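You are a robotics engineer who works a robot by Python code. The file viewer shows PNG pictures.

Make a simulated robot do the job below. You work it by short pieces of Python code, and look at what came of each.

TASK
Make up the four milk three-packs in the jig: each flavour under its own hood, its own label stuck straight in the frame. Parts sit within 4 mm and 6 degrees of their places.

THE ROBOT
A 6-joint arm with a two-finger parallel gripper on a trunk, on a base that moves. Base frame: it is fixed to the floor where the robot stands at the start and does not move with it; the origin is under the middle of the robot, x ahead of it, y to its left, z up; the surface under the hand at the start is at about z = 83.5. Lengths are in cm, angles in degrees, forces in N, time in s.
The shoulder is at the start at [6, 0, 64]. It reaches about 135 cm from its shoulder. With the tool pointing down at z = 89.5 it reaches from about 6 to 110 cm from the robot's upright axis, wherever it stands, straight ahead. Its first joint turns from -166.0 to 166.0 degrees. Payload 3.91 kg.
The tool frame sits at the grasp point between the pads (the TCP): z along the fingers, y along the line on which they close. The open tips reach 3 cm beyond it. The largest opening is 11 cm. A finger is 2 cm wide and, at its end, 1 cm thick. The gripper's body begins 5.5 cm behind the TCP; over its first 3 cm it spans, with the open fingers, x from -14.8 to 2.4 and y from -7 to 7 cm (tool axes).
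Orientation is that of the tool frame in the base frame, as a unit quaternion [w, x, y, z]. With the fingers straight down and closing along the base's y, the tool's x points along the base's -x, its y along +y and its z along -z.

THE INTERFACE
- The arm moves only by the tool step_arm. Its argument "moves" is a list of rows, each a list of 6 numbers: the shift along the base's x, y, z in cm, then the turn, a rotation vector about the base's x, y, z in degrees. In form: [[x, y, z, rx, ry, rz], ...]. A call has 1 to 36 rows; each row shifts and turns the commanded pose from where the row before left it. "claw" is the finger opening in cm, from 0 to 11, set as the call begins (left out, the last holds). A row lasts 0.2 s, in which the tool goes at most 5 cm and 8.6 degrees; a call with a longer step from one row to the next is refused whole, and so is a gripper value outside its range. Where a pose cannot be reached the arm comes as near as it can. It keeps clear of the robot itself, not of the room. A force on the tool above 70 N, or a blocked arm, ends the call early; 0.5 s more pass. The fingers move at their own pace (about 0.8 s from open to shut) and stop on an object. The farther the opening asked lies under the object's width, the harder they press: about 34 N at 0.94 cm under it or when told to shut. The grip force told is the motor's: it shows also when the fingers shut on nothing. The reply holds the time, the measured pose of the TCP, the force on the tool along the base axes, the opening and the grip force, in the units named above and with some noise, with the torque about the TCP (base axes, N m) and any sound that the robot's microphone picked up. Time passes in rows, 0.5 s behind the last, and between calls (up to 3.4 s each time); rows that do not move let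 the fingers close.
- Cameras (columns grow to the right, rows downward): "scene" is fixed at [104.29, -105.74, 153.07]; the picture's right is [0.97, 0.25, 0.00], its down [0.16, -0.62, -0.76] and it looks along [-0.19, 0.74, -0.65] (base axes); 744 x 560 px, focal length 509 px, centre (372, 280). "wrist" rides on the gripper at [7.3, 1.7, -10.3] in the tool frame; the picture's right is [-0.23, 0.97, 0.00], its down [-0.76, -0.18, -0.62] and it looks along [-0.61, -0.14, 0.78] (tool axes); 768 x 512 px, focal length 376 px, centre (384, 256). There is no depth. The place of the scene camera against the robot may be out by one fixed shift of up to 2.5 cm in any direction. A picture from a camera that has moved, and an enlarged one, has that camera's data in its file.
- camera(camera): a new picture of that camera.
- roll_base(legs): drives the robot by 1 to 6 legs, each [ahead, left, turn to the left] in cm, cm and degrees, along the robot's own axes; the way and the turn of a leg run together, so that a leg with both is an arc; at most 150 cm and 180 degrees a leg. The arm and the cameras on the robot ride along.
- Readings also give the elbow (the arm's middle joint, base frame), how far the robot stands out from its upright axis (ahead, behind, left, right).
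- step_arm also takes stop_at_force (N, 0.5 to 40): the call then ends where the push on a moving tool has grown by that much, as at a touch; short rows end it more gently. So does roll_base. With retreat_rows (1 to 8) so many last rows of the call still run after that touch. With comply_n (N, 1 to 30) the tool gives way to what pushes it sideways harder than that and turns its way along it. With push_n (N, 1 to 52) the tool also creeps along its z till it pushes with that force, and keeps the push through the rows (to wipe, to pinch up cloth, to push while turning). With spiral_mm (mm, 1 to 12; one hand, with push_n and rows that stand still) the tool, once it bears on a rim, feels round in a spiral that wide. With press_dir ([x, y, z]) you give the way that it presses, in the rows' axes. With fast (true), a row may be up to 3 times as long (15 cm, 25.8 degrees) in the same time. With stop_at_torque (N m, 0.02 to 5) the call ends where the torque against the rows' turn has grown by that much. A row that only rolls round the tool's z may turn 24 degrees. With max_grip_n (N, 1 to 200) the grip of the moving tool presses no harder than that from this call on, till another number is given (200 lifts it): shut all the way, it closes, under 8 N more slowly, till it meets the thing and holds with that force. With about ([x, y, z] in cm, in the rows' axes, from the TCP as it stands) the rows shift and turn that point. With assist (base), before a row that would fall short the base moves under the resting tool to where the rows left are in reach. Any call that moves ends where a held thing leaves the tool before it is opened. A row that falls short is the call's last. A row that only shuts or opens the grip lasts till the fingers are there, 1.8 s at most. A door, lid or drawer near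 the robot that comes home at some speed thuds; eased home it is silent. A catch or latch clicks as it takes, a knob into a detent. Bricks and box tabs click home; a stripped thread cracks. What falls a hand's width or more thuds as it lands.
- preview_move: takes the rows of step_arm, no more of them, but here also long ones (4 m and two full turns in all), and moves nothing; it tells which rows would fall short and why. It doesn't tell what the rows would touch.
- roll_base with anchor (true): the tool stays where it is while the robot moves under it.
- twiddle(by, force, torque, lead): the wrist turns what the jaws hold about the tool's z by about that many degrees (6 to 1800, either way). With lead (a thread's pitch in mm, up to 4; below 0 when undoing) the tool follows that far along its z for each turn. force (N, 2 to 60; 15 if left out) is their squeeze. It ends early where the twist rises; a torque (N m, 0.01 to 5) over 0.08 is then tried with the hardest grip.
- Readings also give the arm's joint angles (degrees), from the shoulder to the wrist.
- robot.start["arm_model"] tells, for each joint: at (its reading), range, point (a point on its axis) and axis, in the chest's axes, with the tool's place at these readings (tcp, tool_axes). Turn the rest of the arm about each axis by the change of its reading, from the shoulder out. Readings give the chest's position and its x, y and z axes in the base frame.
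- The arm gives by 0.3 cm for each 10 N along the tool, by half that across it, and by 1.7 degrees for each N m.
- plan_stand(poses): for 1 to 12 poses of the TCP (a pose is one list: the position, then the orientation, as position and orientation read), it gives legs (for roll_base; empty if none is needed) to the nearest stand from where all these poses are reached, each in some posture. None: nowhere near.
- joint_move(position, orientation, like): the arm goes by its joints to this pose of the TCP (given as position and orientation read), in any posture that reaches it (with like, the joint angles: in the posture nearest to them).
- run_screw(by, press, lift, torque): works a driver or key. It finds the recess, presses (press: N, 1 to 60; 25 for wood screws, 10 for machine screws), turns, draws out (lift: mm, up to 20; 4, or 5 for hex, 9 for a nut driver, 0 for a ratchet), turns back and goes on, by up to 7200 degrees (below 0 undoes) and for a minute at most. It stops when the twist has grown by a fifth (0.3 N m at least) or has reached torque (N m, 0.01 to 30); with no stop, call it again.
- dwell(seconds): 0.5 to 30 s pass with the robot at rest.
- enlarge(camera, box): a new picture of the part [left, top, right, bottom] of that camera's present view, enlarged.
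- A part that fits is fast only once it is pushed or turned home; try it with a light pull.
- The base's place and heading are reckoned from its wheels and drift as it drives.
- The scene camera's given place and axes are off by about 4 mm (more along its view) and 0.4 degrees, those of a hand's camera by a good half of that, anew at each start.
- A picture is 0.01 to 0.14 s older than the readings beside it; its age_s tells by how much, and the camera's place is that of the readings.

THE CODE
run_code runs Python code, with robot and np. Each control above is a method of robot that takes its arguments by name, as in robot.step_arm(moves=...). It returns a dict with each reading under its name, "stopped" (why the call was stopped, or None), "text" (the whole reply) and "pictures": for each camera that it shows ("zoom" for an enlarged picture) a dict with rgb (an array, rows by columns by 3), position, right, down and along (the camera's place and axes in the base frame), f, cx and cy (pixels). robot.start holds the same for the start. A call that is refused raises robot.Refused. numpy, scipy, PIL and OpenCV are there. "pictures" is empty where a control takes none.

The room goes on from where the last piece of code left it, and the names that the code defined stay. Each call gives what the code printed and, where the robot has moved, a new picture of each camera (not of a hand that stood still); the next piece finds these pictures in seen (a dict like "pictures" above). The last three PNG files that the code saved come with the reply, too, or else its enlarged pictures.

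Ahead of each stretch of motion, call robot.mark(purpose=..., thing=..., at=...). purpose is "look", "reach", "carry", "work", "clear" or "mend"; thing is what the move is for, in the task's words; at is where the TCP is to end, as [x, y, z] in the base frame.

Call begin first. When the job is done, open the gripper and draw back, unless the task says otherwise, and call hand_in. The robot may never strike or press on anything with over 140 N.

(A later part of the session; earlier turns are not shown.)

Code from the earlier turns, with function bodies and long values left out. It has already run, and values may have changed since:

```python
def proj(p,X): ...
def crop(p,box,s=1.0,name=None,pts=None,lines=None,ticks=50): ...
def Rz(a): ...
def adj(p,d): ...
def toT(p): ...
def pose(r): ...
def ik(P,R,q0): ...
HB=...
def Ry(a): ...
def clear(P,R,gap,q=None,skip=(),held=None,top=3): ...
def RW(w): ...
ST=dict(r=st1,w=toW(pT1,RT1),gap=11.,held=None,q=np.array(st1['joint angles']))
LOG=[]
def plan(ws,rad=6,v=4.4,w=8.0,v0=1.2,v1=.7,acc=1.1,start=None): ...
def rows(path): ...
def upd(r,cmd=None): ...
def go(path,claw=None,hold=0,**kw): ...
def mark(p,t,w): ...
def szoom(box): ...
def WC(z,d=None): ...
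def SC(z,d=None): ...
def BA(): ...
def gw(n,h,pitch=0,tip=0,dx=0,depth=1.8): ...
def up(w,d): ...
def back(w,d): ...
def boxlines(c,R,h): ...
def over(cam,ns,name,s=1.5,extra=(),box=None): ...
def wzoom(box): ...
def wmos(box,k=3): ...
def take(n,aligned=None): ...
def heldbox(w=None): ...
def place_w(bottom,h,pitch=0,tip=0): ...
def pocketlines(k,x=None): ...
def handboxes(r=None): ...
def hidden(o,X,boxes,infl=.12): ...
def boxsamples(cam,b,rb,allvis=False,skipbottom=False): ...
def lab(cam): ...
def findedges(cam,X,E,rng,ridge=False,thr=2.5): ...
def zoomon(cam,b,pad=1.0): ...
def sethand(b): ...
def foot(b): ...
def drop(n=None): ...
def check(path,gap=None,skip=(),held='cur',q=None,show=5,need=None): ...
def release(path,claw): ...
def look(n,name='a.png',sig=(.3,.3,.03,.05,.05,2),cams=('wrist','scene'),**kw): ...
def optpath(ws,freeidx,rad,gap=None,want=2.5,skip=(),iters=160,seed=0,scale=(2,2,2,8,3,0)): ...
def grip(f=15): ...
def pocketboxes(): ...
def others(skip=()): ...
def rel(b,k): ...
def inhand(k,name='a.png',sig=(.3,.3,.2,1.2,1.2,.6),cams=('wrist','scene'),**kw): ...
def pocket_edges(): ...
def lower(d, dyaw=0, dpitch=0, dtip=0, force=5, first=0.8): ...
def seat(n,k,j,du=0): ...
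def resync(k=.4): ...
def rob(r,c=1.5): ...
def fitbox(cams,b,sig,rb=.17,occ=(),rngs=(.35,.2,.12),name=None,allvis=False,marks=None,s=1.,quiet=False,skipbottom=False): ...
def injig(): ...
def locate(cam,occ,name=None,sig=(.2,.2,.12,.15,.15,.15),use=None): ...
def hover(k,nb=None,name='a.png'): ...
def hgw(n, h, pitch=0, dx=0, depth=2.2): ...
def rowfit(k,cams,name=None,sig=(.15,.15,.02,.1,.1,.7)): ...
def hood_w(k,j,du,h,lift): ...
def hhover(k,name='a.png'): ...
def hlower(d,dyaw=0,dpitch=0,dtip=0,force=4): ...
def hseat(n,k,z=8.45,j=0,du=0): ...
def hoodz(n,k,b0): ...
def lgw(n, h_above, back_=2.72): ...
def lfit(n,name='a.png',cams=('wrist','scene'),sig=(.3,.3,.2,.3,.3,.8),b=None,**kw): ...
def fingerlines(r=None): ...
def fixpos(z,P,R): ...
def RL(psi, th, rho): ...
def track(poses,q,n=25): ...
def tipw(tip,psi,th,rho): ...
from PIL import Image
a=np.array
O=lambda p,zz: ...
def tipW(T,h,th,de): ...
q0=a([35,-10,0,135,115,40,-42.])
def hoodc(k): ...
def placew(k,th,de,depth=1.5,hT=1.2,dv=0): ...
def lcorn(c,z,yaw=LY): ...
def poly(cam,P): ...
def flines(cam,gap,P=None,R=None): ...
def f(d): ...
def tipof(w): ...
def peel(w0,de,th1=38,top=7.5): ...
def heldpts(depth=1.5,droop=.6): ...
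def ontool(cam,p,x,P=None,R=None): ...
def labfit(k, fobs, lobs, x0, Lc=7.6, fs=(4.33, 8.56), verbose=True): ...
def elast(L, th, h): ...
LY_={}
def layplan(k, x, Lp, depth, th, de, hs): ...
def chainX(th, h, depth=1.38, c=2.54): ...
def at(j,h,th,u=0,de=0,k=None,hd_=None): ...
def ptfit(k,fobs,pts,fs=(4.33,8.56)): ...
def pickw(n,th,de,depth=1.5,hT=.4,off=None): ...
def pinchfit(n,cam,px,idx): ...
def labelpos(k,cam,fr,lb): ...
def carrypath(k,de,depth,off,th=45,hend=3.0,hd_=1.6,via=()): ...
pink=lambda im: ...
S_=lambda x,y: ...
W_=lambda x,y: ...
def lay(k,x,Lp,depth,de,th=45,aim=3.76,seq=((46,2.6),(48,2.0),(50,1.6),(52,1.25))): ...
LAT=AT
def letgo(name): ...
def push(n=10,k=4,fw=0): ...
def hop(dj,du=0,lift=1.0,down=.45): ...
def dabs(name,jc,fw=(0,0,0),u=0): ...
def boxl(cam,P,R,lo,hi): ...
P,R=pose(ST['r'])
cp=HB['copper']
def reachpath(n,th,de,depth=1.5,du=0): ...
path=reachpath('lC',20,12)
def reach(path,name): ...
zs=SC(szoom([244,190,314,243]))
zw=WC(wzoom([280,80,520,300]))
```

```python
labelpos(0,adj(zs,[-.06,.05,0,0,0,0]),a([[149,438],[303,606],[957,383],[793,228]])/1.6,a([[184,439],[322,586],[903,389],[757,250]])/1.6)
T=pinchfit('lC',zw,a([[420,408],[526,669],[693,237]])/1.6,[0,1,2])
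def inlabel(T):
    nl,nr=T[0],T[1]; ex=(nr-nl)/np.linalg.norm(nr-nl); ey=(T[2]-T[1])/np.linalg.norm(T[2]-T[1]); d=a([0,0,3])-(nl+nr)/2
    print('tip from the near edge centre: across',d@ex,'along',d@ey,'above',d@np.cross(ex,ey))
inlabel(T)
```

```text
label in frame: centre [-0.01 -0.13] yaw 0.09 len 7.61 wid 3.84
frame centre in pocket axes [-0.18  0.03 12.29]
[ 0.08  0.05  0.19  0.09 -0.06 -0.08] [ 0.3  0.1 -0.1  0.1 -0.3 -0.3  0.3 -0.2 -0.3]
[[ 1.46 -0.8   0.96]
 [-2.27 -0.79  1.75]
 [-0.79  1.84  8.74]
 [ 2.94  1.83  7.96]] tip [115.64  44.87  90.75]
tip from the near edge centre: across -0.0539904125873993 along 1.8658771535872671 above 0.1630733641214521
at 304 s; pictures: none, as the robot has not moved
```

```python
mark('reach','chocolate label',ST['w'])
r=grip(20); ST['gap']=.04
zw=WC(wzoom([280,60,520,280])); crop(zw,[0,0,768,512],1.4,'b.png')
def heldrot(depth,de):
    h=heldpts(depth,.45)-[0,0,3]; return h@Ry(de).T+[0,0,3]
ST['held']=heldrot(1.5,12); print(ST['held'][[0,8,36,44]])
p1,p2=carrypath(3,12,1.5,[.4,.3,-.05],hd_=1.4,via=[a([103,29,106.3,1.4,12,47])])
path=np.r_[p1,p2[1:]]
q=check(p2[:-5],.04,show=6,q=None) if False else None
q=check(path[:-5],.04,show=7); q=check(path,.04,held=None); print(np.round(path[::2],1))
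fin=at(3.78-chainX(55,1.37,1.5)[0],1.37,55,0,12,3,1.4); print(ik(fin[:3],RW(fin),q))
print(robot.preview_move(moves=rows(path)[:36])['text'])
```

```text
t 305.2 at [114.96  42.17  91.83   0.91  11.67  69.8 ] err [-0.41  0.07 -0.07 -0.39 -0.33 -0.2 ] F [0.42 1.18 1.  ] T [ 0.08 -0.05  0.05] gap 0.04 18.5 stop None {'mean force': [0.03, 0.37, 0.23], "joints allow a turn about the tool's z of": [210.0, -130.0]}
[[-2.17  0.    1.93]
 [-0.59 -0.45  9.38]
 [ 1.55  0.    1.14]
 [ 3.13 -0.45  8.59]]
rows 22 joint margin 13 dq/row 17 q [-13. -42.   0. 130. -26.  52. 115.] [(-1.88, 'disp', 'held', 1), (-0.03, 'hC', 'held', 22), (0.37, 'C3', 'held', 22), (1.87, 'C1', 'held', 22), (2.27, 'nframe', 'copper', 1), (3.25, 'npin1', 'copper', 1), (4.35, 'C2', 'fing', 22)]
rows 27 joint margin 13 dq/row 17 q [-14. -44.   0. 133. -27.  52. 117.] [(0.58, 'disp', 'fing', 1), (2.07, 'hC', 'fing', 27), (2.27, 'nframe', 'copper', 1), (2.47, 'C1', 'fing', 27), (2.47, 'C2', 'fing', 27)]
[[115.4  42.1  91.9   1.3  12.   70. ]
 [115.4  42.5  93.    1.3  12.   66.4]
 [115.3  43.3  94.8   1.3  12.   60.7]
 [115.3  44.1  96.7   1.3  12.   54.6]
 [115.3  44.5  98.7   1.3  12.   52. ]
 [114.4  43.4 102.3   1.3  12.   51.6]
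 [109.9  37.8 104.    1.3  12.   49.8]
 [105.4  32.  105.5   1.4  12.   48. ]
 [100.3  26.7 106.2   1.4  12.   46.4]
 [ 94.9  22.3 105.9   1.4  12.   45.2]
 [ 91.4  21.3 104.2   1.4  12.   45. ]
 [ 90.6  21.3 103.2   1.4  12.   45. ]
 [ 90.6  20.7 102.4   1.4  12.   45. ]
 [ 90.6  20.3 101.8   1.4  12.   45. ]]
(array([-12.51, -40.68,   0.  , 130.61, -21.19,  59.32, 110.65]), True)
every row is in reach
at 305 s; pictures: scene, wrist, b.png
```

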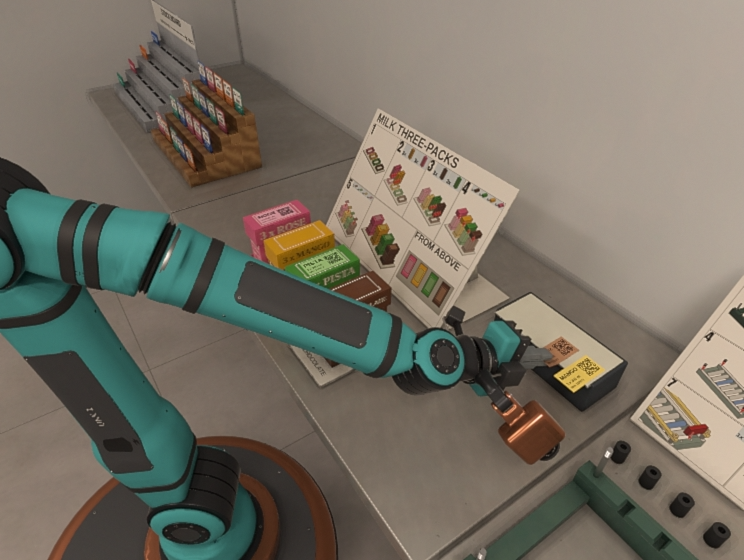

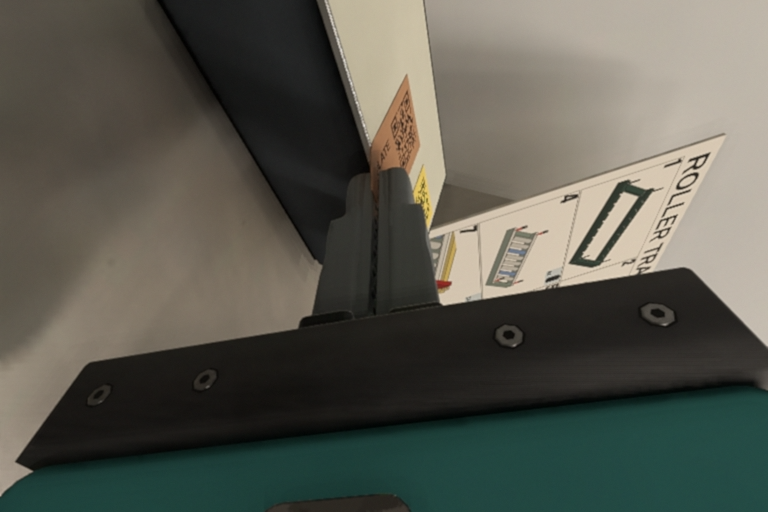

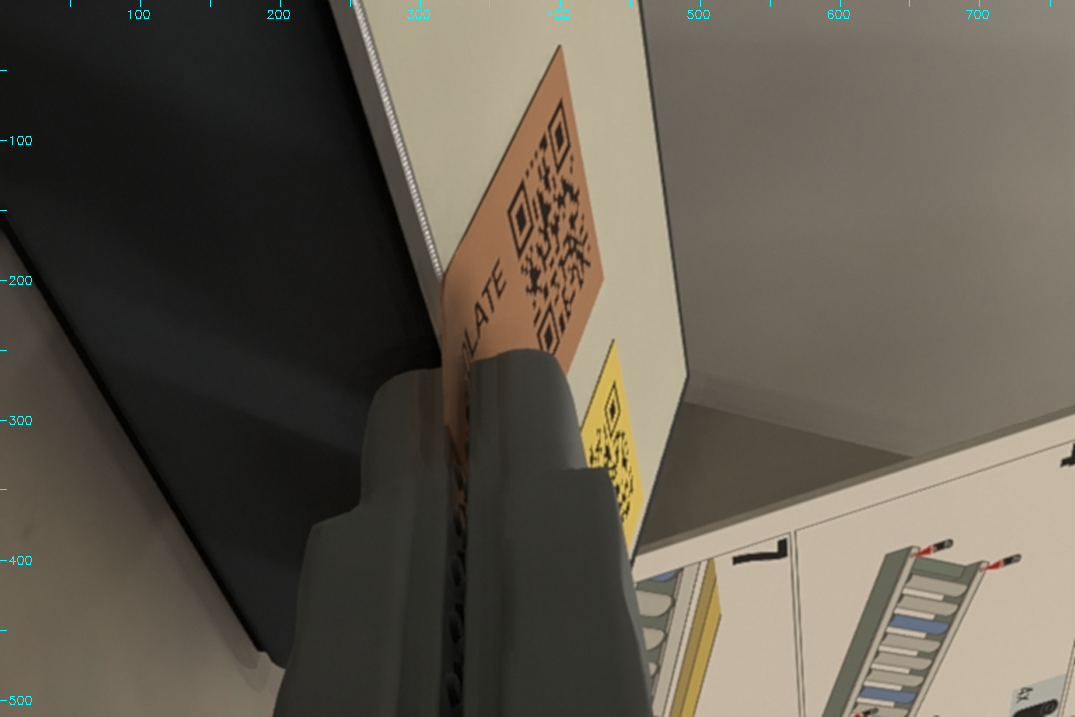

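```python
mark('work','chocolate label',p1[-1]); r=go(p1)
wpk=np.asarray(robot.camera(camera='wrist')['pictures']['wrist']['rgb']); Image.fromarray(wpk).save('c.png')
brown=lambda im:((im[...,0].astype(int)-im[...,1]>25)&(im[...,1].astype(int)-im[...,2]>12)).sum()
n1=brown(wpk[55:180,350:400]); n2=brown(wpk[:330,200:345]); print('brown by the fingers',n1,'on the liner',n2)
if not r['stopped'] and n1>40 and n2<300:
    mark('carry','chocolate label',p2[-1]); r=go(p2)
    zs2=SC(szoom([322,264,392,317])); crop(zs2,[0,0,744,560],1.6,'a.png')
    zw2=WC(wzoom([240,35,500,275])); crop(zw2,[100,0,680,512],2.0,'b.png')
```

```text
t 308.0 at [115.06  44.39  98.63   1.29  12.04  52.01] err [-0.26 -0.15 -0.07 -0.01  0.04  0.01] F [ 0.38  0.48 -0.1 ] T [0.01 0.02 0.01] gap 0.02 19.2 stop None {"joints allow a turn about the tool's z of": [120.0, -220.0]}
brown by the fingers 131 on the liner 2269
at 308 s; pictures: scene, wrist, c.png
```

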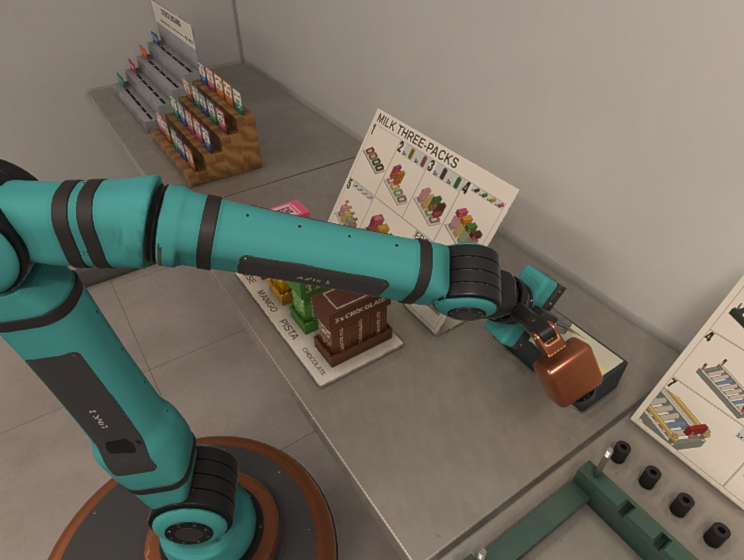

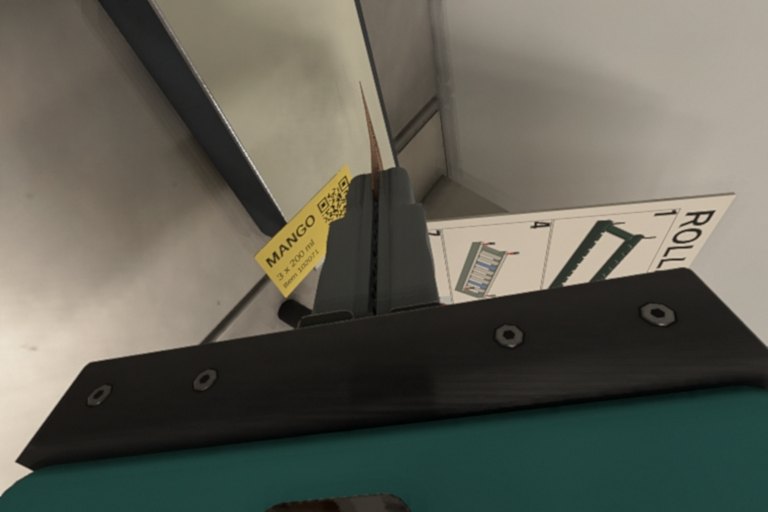

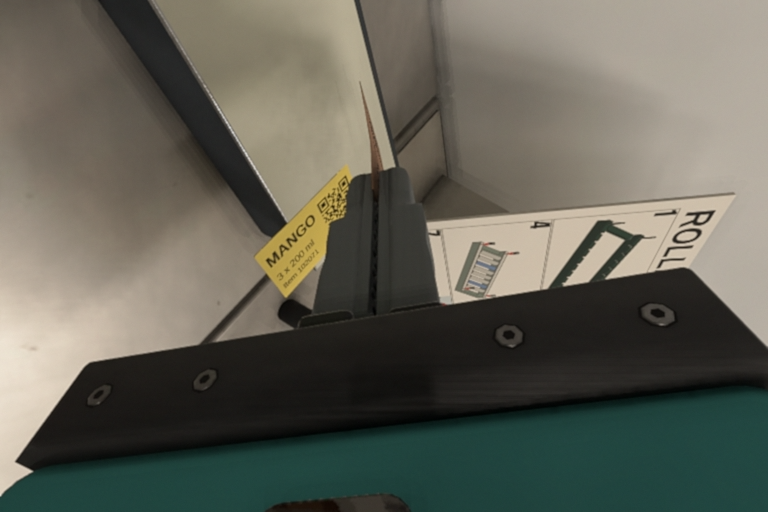

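```python
mark('carry','chocolate label',p2[-1]); r=go(p2)
zs2=SC(szoom([322,264,392,317])); crop(zs2,[0,0,744,560],1.6,'a.png')
zw2=WC(wzoom([240,35,500,275])); crop(zw2,[100,0,680,512],2.0,'b.png')
```

```text
t 312.8 at [ 90.37  20.05 101.31   1.75  12.18  45.07] err [-0.22 -0.08 -0.21  0.35  0.18  0.07] F [-0.21 -1.26 -0.5 ] T [-0.02  0.06  0.02] gap 0.02 18.7 stop None {"joints allow a turn about the tool's z of": [50.0, -290.0]}
at 313 s; pictures: scene, wrist, a.png, b.png
```

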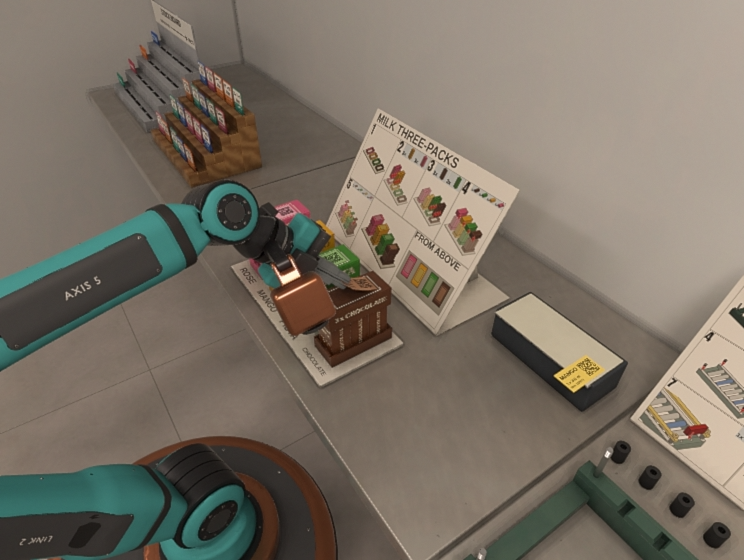

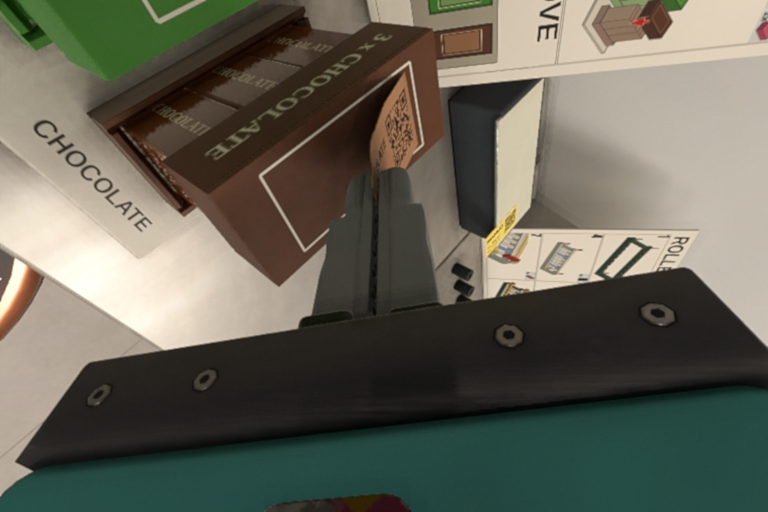

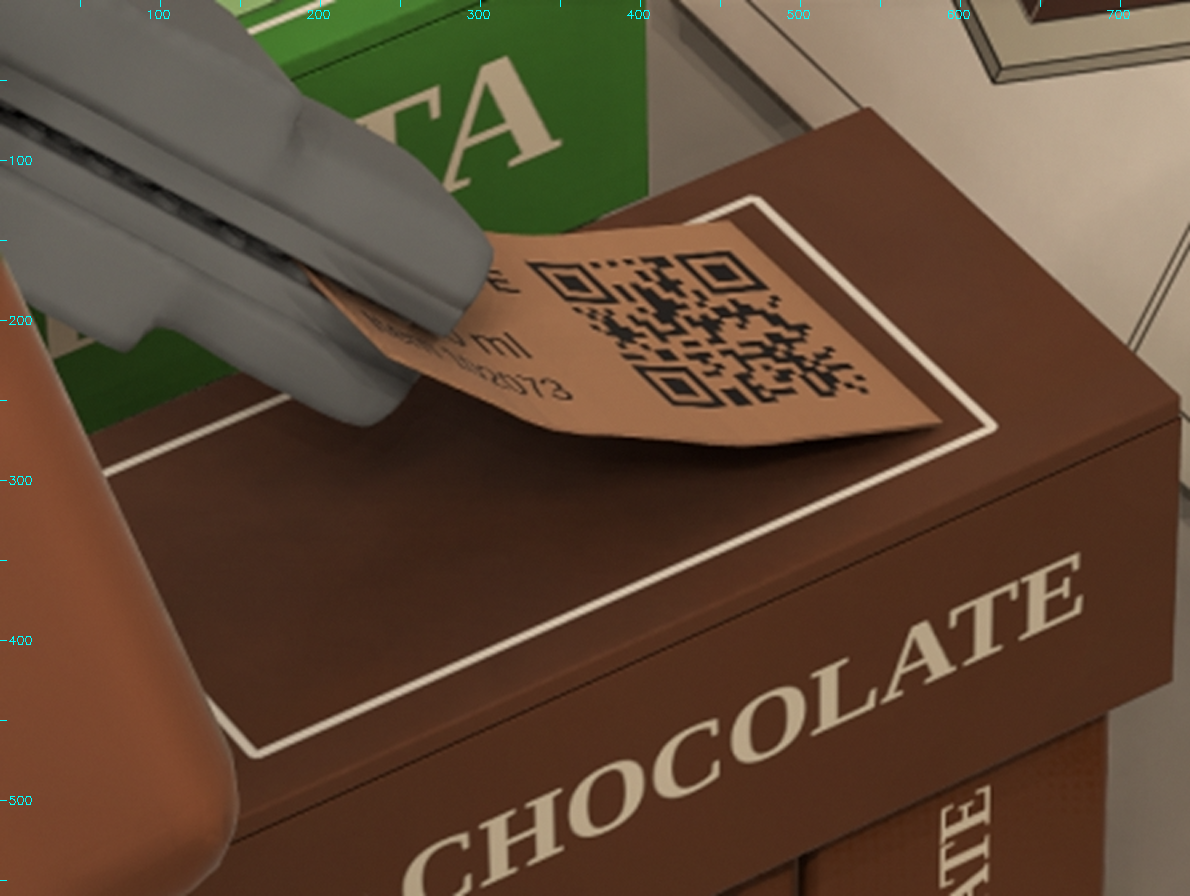

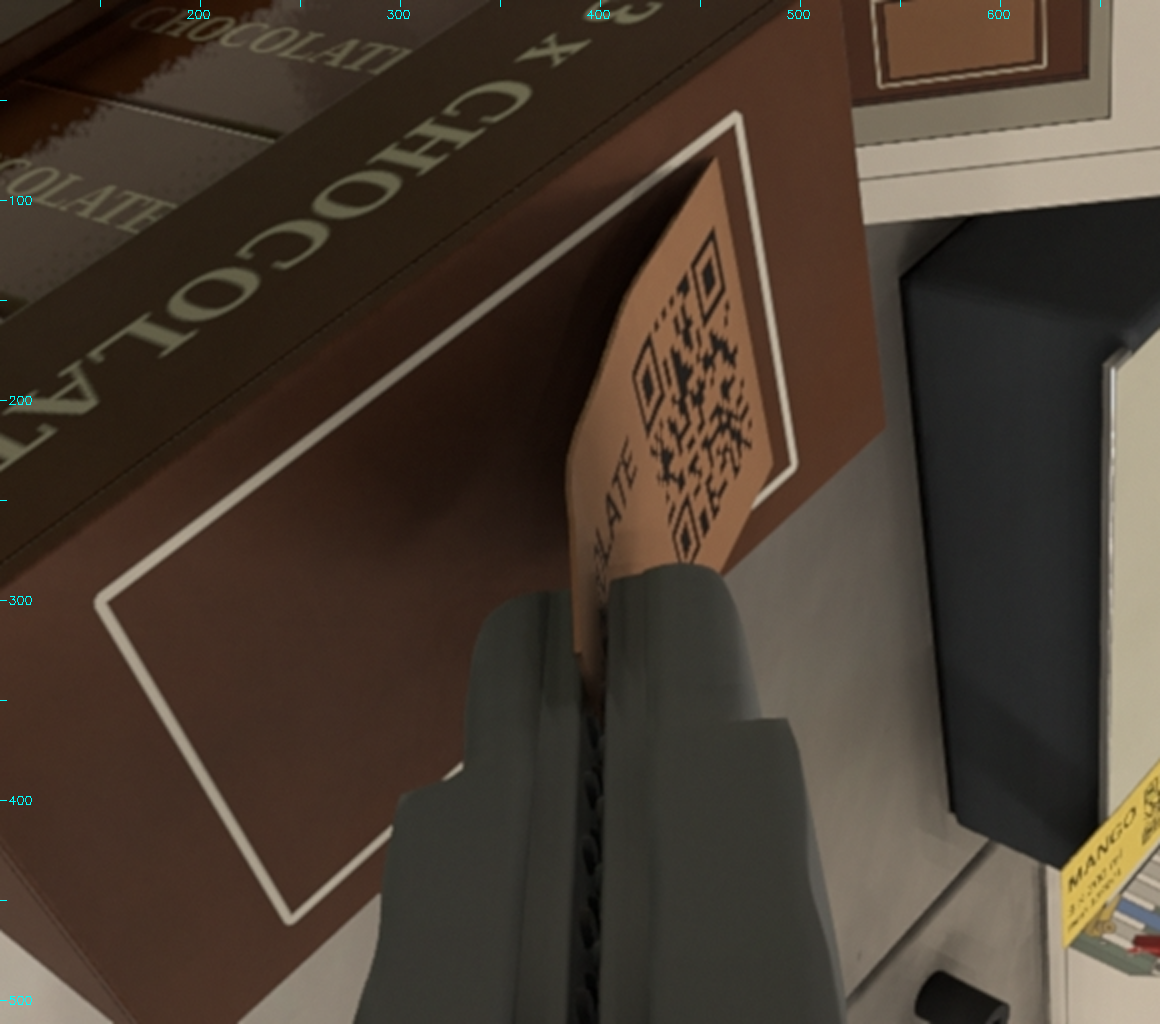

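```python
fobs=[(0,zs2,1,S_(256,754)),(0,zs2,2,S_(993,426)),(0,zs2,3,S_(753,199)),(1,zw2,0,W_(101,603)),(1,zw2,1,W_(290,919)),(1,zw2,3,W_(736,116)),(1,zw2,2,W_(794,464))]
lobs=[(0,zs2,1,S_(387,355)),(0,zs2,2,S_(941,423)),(0,zs2,3,S_(729,220)),(1,zw2,3,W_(716,157)),(1,zw2,2,W_(773,463)),(1,zw2,0,W_(577,652))]
x,Lp=labfit(3,fobs,lobs,[0,.5,2,0,-30,0],Lc=7.45)
print('cmd tip',(tipof(ST['w'])-hoodc(3))@Rz(1.09))
path=lay(3,x,Lp,1.5,12,aim=3.82,seq=((46,2.6),(48.5,2.1),(52,1.7),(55,1.37))); check(path,.04,held=None); print(np.round(path,2))
```

```text
label centre/yaw,pitch,roll [ -0.02   0.68   2.01   0.5  -31.76   0.23] sd [0.01 0.02 0.02 0.22 0.2  0.37]
scene shift [-0.05  0.01 -0.05  0.01 -0.24 -0.12] wrist shift [ 0.32  0.02 -0.05  0.18  0.29  0.23]
corners NL,NR,FR,FL
 [[-1.9  -2.5   3.98]
 [ 1.91 -2.48  3.97]
 [ 1.86  3.86  0.05]
 [-1.95  3.83  0.06]]
[-0.4  0.3 -0.   0.4  0.2 -0.3 -0.3 -0.2  0.8  0.3  0.1 -0.6 -0.2  0.3  0.5 -0.  -0.1 -0.6 -0.2  0.1  0.4  0.1 -0.7  0.4 -0.2 -0.2 -0.2  0.  -0.2
  0.  -0.6 -0.3  1.1  0.1 -0.2  0.5  0.7  0.6  0.2]
cmd tip [ 0.4  -1.19  2.95]
off [0.4  0.24 0.04] tip [-0.   -1.43  2.91] model error -0.0374090574789685
rows 6 joint margin 14 dq/row 2 q [-13. -41.   0. 131. -22.  60. 112.] [(0.64, 'hC', 'fing', 6), (1.04, 'C2', 'fing', 6), (1.11, 'C1', 'fing', 6), (3.34, 'C3', 'fing', 6), (6.13, 'hP', 'fing', 6)]
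[[ 90.58  20.12 101.52   1.4   12.    45.  ]
 [ 90.57  20.   101.25   0.97  12.    43.9 ]
 [ 90.57  19.96 100.9    0.9   12.    41.82]
 [ 90.57  20.01 100.68   0.9   12.    39.65]
 [ 90.57  20.06 100.53   0.9   12.    37.77]
 [ 90.57  20.11 100.41   0.9   12.    36.22]
 [ 90.57  20.14 100.31   0.9   12.    35.  ]]
at 313 s; pictures: none, as the robot has not moved
```

```python
path=lay(3,x,Lp,1.5,12,aim=3.87,seq=((46,2.6),(48.5,2.1),(52,1.7),(55,1.37)))
mark('carry','chocolate label',path[-1]); r=go(path)
zs2=SC(szoom([322,264,392,317])); crop(zs2,[0,0,744,560],1.6,'a.png')
zw2=WC(wzoom([280,40,540,280])); crop(zw2,[100,0,680,512],2.0,'b.png')
```

```text
off [0.4  0.24 0.04] tip [-0.   -1.43  2.91] model error -0.0374090574789685
t 314.4 at [ 90.45  20.19 100.     0.97  12.06  35.13] err [-0.11 -0.   -0.31  0.07  0.06  0.13] F [-0.39  0.59  0.5 ] T [ 0.01 -0.04  0.02] gap 0.02 18.9 stop None {"joints allow a turn about the tool's z of": [60.0, -280.0]}
at 314 s; pictures: scene, wrist, a.png, b.png
```

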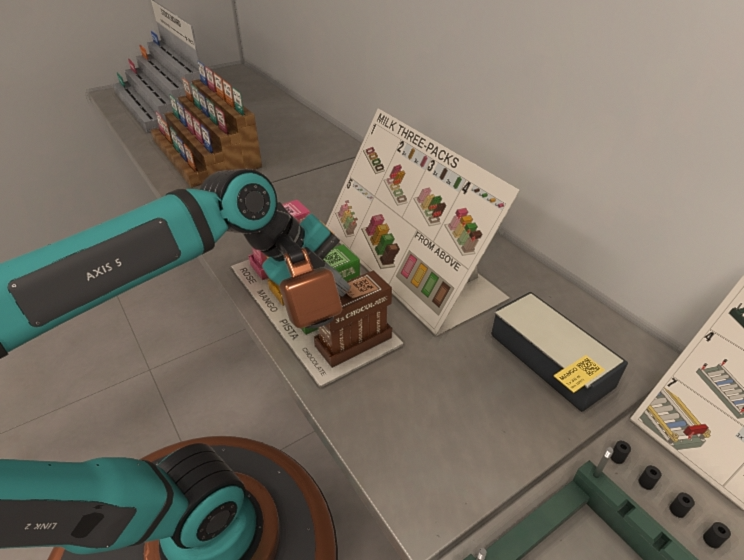

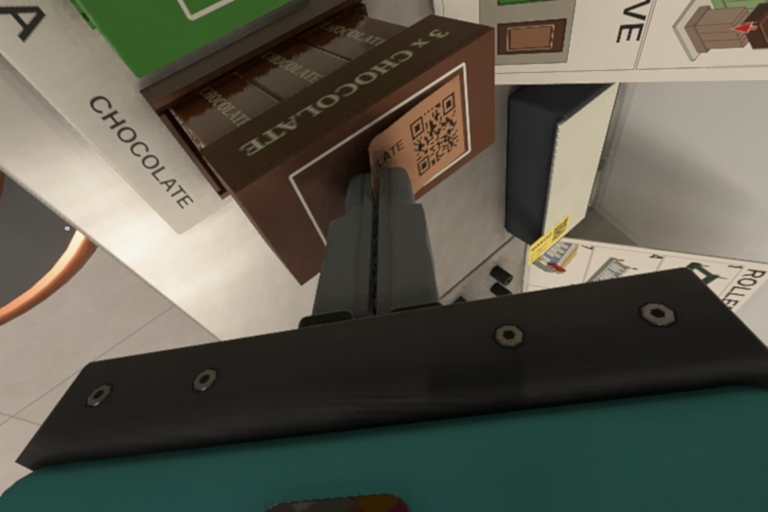

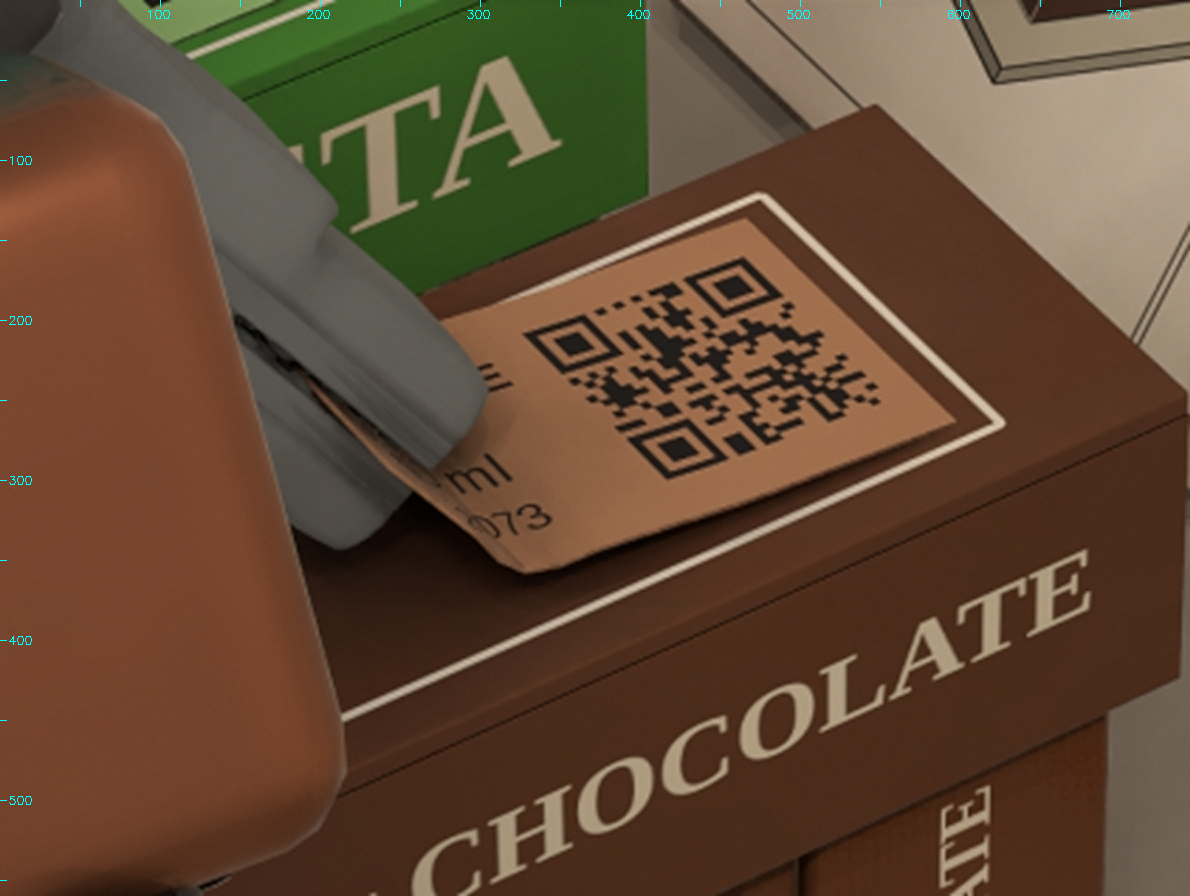

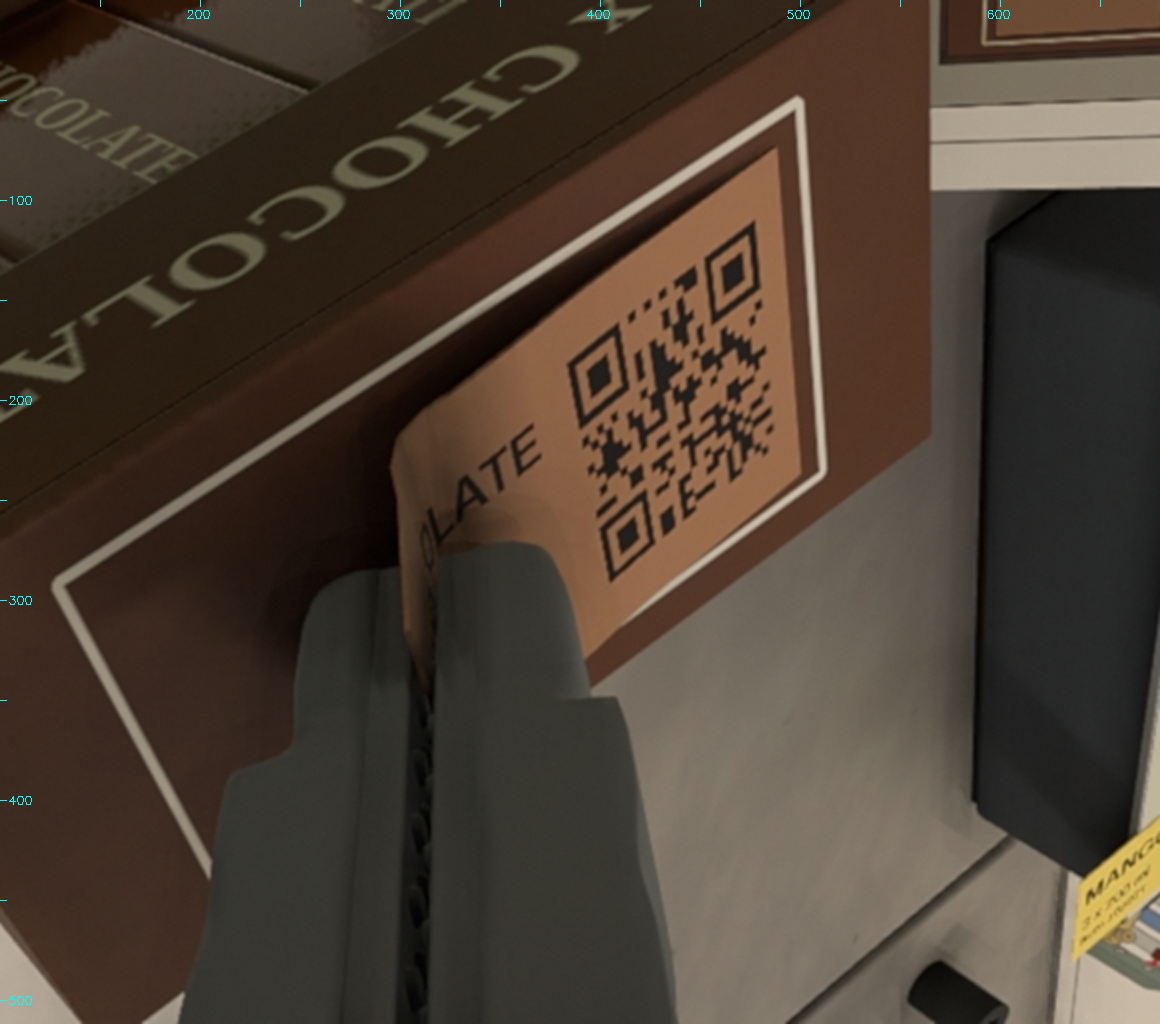

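```python
fobs=[(0,zs2,2,S_(1001,423)),(0,zs2,3,S_(761,195)),(1,zw2,0,W_(58,587)),(1,zw2,3,W_(799,101)),(1,zw2,2,W_(822,471))]
xx=ptfit(3,fobs,[[(0,zs2,S_(745,217)),(1,zw2,W_(777,147))],[(0,zs2,S_(956,421)),(1,zw2,W_(802,472))]])
far=xx[12:18].reshape(2,3).mean(0); assert abs(far[0])<.2 and abs(far[1]-3.81)<.2
def letgo(name,dh=0,dj=0):
    j0=LY_['j0']; de=LY_['de']
    path=plan([LAT(j0-1.0,1.3+dh,57),LAT(j0-2.3-dj,1.4+dh,58),LAT(j0-2.6-dj,2.2+dh,58,0,de*.8)],rad=.4,v=.7,w=3,v0=.3,v1=.4,acc=.15); check(path,.7,held=None)
    mark('clear',name,path[-1]); ST['held']=None
    return release(path,.7)
r=letgo('chocolate label',.17,.2)
zs2=SC(szoom([322,264,392,317])); crop(zs2,[0,0,744,560],1.6,'a.png')
zw2=WC(wzoom([300,10,560,250])); crop(zw2,[50,0,720,512],1.8,'b.png')
```

```text
scene shift [ 0.    0.07 -0.    0.01 -0.07 -0.04] wrist shift [ 0.41  0.09 -0.08 -0.1   0.17  0.18] rms 0.33
[[-1.9   3.91  0.05]
 [ 1.91  3.91  0.04]]
rows 6 joint margin 17 dq/row 2 q [-11. -43.   0. 129. -16.  64. 106.] [(0.48, 'hC', 'fing', 1), (0.88, 'C2', 'fing', 1), (1.19, 'C1', 'fing', 1), (3.39, 'C3', 'fing', 1), (6.07, 'hP', 'fing', 1)]
t 316.5 at [ 90.41  17.57 101.24   0.69   9.42  32.11] err [-0.33  0.05 -0.17 -0.21 -0.18  0.11] F [-0.13 -1.2   0.  ] T [ 0.05  0.02 -0.03] gap 0.7 0.0 stop None {"joints allow a turn about the tool's z of": [60.0, -280.0]}
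at 317 s; pictures: scene, wrist, a.png, b.png
```

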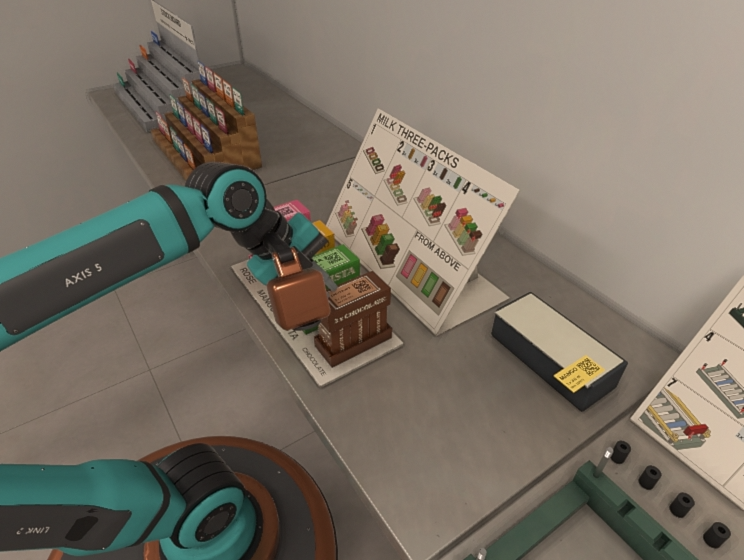

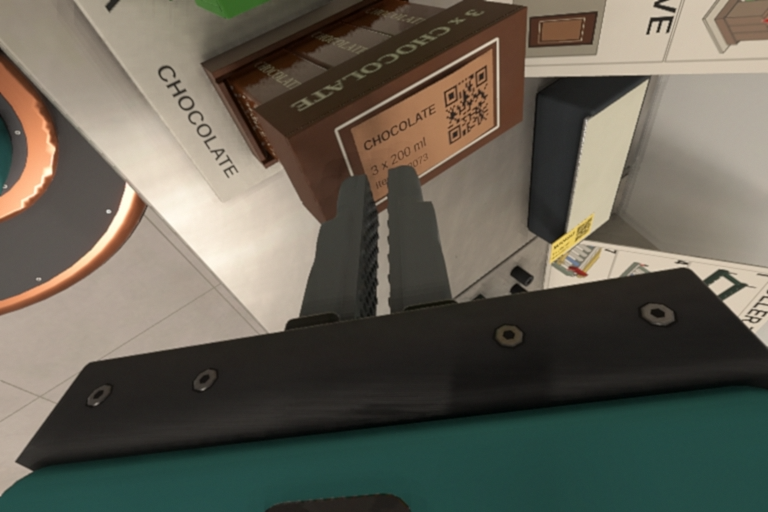

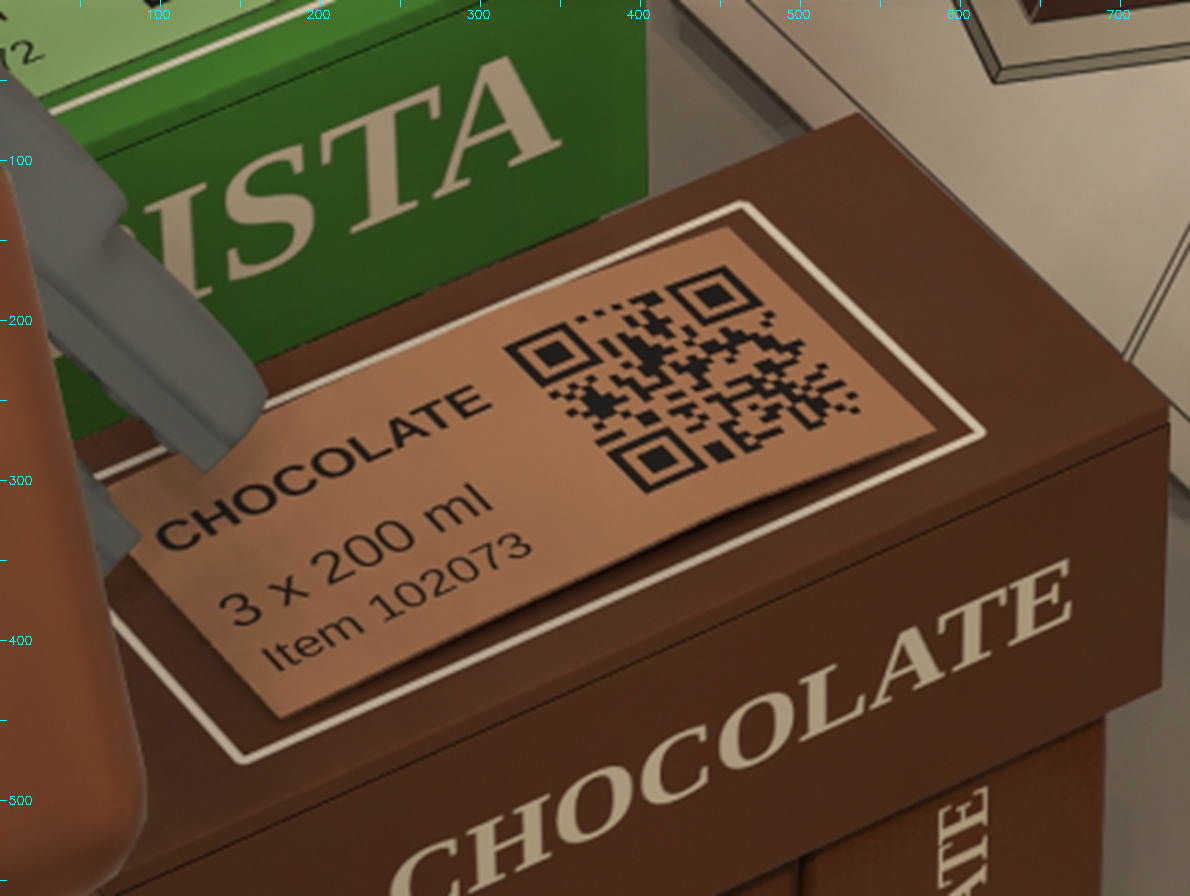

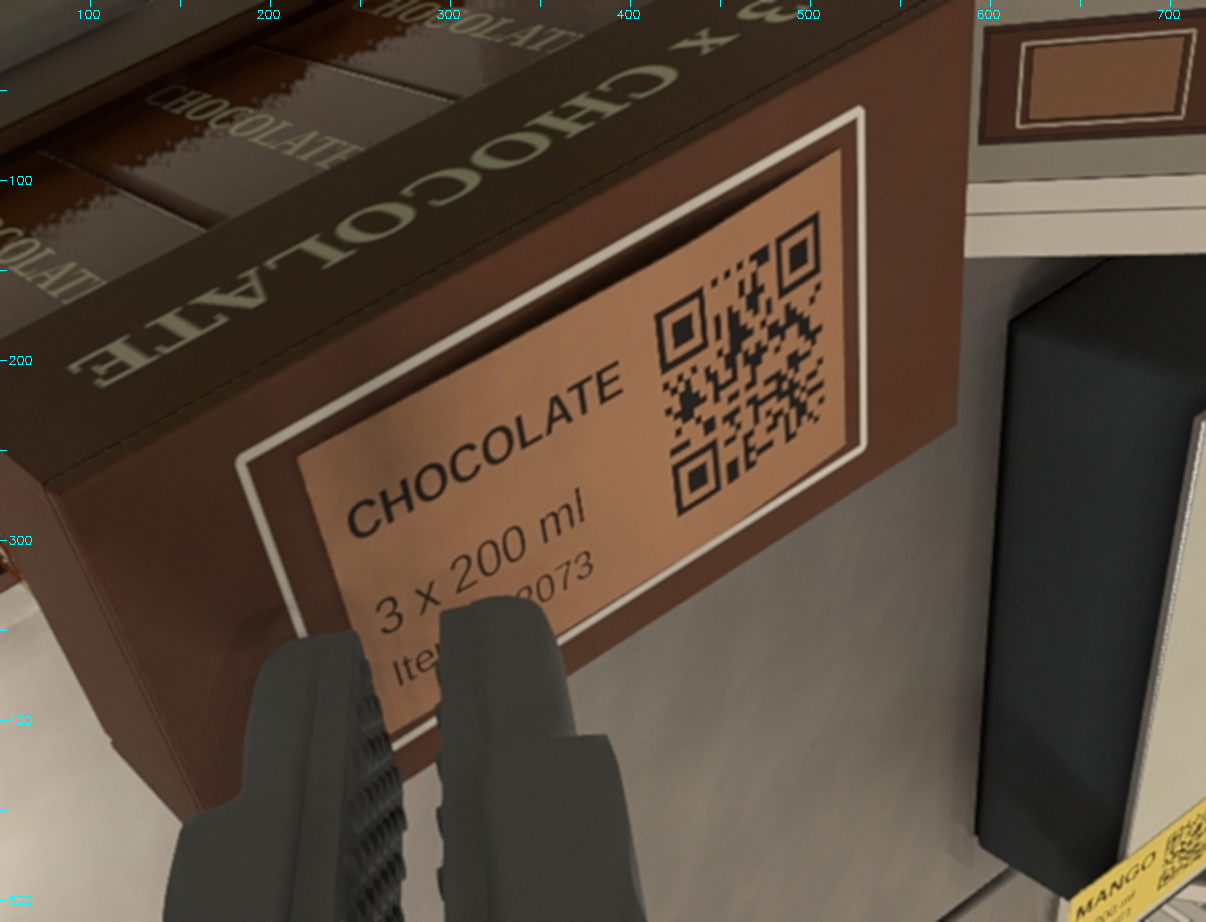

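```python
r=dabs('chocolate label',-.05,(.1,.1,.1),u=.12)
zs2=SC(szoom([322,264,392,317])); crop(zs2,[0,0,744,560],1.6,'a.png')
zw2=WC(wzoom([240,60,540,310])); crop(zw2,[50,0,720,512],1.8,'b.png')
def reachpath(n,th,de,depth=1.5,du=0,via=None):
    wp=pickw(n,th,de,depth=depth,hT=1.1*np.sin(np.radians(th))+.02); wp[0]+=du; w0=ST['w']
    pre=wp+[-.3,-3.0,.7,0,0,0]
    p1=plan([up(w0,3.2)]+via+[pre],rad=4,v=4.0,w=5,v1=1.0)
    p2=plan([wp],v=1.0,v0=1.0,v1=.3,acc=.3,start=p1[-1]); return np.r_[p1,p2[1:]]
for th,de in ((22,20),(21,21)):
    path=reachpath('lM',th,de,depth=1.3,via=[a([104,27,102.5,1.3,8,45]),a([116,34.8,96.5,1.3,16,63])]); q=check(path,2.8,show=9,held=None)
print(np.round(path[::2],1))
```

```text
rows 7 joint margin 18 dq/row 5 q [  1. -34.   0. 127.   1.  55.  87.] [(0.61, 'hC', 'fing', 7), (1.01, 'C3', 'fing', 7), (1.34, 'C1', 'fing', 7), (1.94, 'C2', 'fing', 1), (6.33, 'hP', 'fing', 7)]
t 319.2 at [ 90.95  25.75 100.24   0.85   0.06  31.89] err [-0.26 -0.   -0.14 -0.05  0.06 -0.11] F [ 0.19 -0.36  0.3 ] T [ 0.    0.01 -0.03] gap 0.7 0.0 stop None {"joints allow a turn about the tool's z of": [80.0, -260.0]}
t 320.3 at [90.81 25.72 99.84  0.92  0.07 32.28] err None F [ 1.05 -0.27 11.2 ] T [ 0.06 -0.02  0.02] gap 0.57 0.1 stop None {"joints allow a turn about the tool's z of": [80.0, -260.0]}
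t 321.6 at [90.79 23.13 99.99  0.84  0.01 32.  ] err [-0.46 -0.07 -0.23 -0.06  0.01 -0.  ] F [1.46 0.77 1.1 ] T [-0.01 -0.01  0.  ] gap 0.69 0.1 stop None {"joints allow a turn about the tool's z of": [80.0, -260.0]}
t 322.6 at [90.94 23.05 99.85  0.97  0.08 32.25] err None F [ 1.33  1.06 11.6 ] T [ 0.02 -0.04  0.  ] gap 0.58 0.2 stop None {"joints allow a turn about the tool's z of": [80.0, -260.0]}
t 323.8 at [90.92 20.63 99.96  0.96  0.05 32.01] err [-0.39 -0.02 -0.26  0.06  0.05  0.01] F [-0.14  0.01  0.5 ] T [0.   0.   0.04] gap 0.66 0.0 stop None {"joints allow a turn about the tool's z of": [80.0, -260.0]}
t 324.9 at [90.96 20.66 99.83  0.98  0.12 32.15] err None F [ 1.93 -1.09  8.9 ] T [ 0.   -0.06  0.03] gap 0.63 0.0 stop None {"joints allow a turn about the tool's z of": [80.0, -260.0]}
rows 18 joint margin 13 dq/row 22 q [ 33. -12.   0. 133. 127.  15. -50.] [(0.17, 'hC', 'fing', 1), (0.57, 'C2', 'fing', 1), (1.09, 'disp', 'fing', 18), (1.13, 'C1', 'fing', 1), (2.09, 'nframe', 'copper', 18), (2.65, 'npin1', 'copper', 18), (3.13, 'C3', 'fing', 1), (4.65, 'table', 'rail', 18), (6.3, 'hP', 'fing', 1)]
rows 18 joint margin 12 dq/row 23 q [ 33. -12.   0. 133. 134.  15. -57.] [(0.17, 'hC', 'fing', 1), (0.57, 'C2', 'fing', 1), (1.05, 'disp', 'fing', 18), (1.13, 'C1', 'fing', 1), (1.91, 'nframe', 'copper', 18), (2.86, 'npin1', 'copper', 18), (3.13, 'C3', 'fing', 1), (4.44, 'table', 'rail', 18), (6.3, 'hP', 'fing', 1)]
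[[ 91.3  20.8  99.7   0.9   0.   32. ]
 [ 92.9  21.6 102.7   0.9   1.   33.7]
 [ 99.4  24.7 102.6   1.2   5.1  40.2]
 [105.8  28.2 101.5   1.3   9.2  47.7]
 [111.5  31.9  98.8   1.3  13.   56.2]
 [116.5  35.5  95.8   1.3  16.9  63.8]
 [119.   38.3  93.3   1.3  20.1  67.9]
 [119.7  39.9  92.4   1.3  21.   69. ]
 [119.9  41.3  92.1   1.3  21.   69. ]
 [119.9  42.1  91.9   1.3  21.   69. ]]
at 325 s; pictures: scene, wrist, a.png, b.png
```

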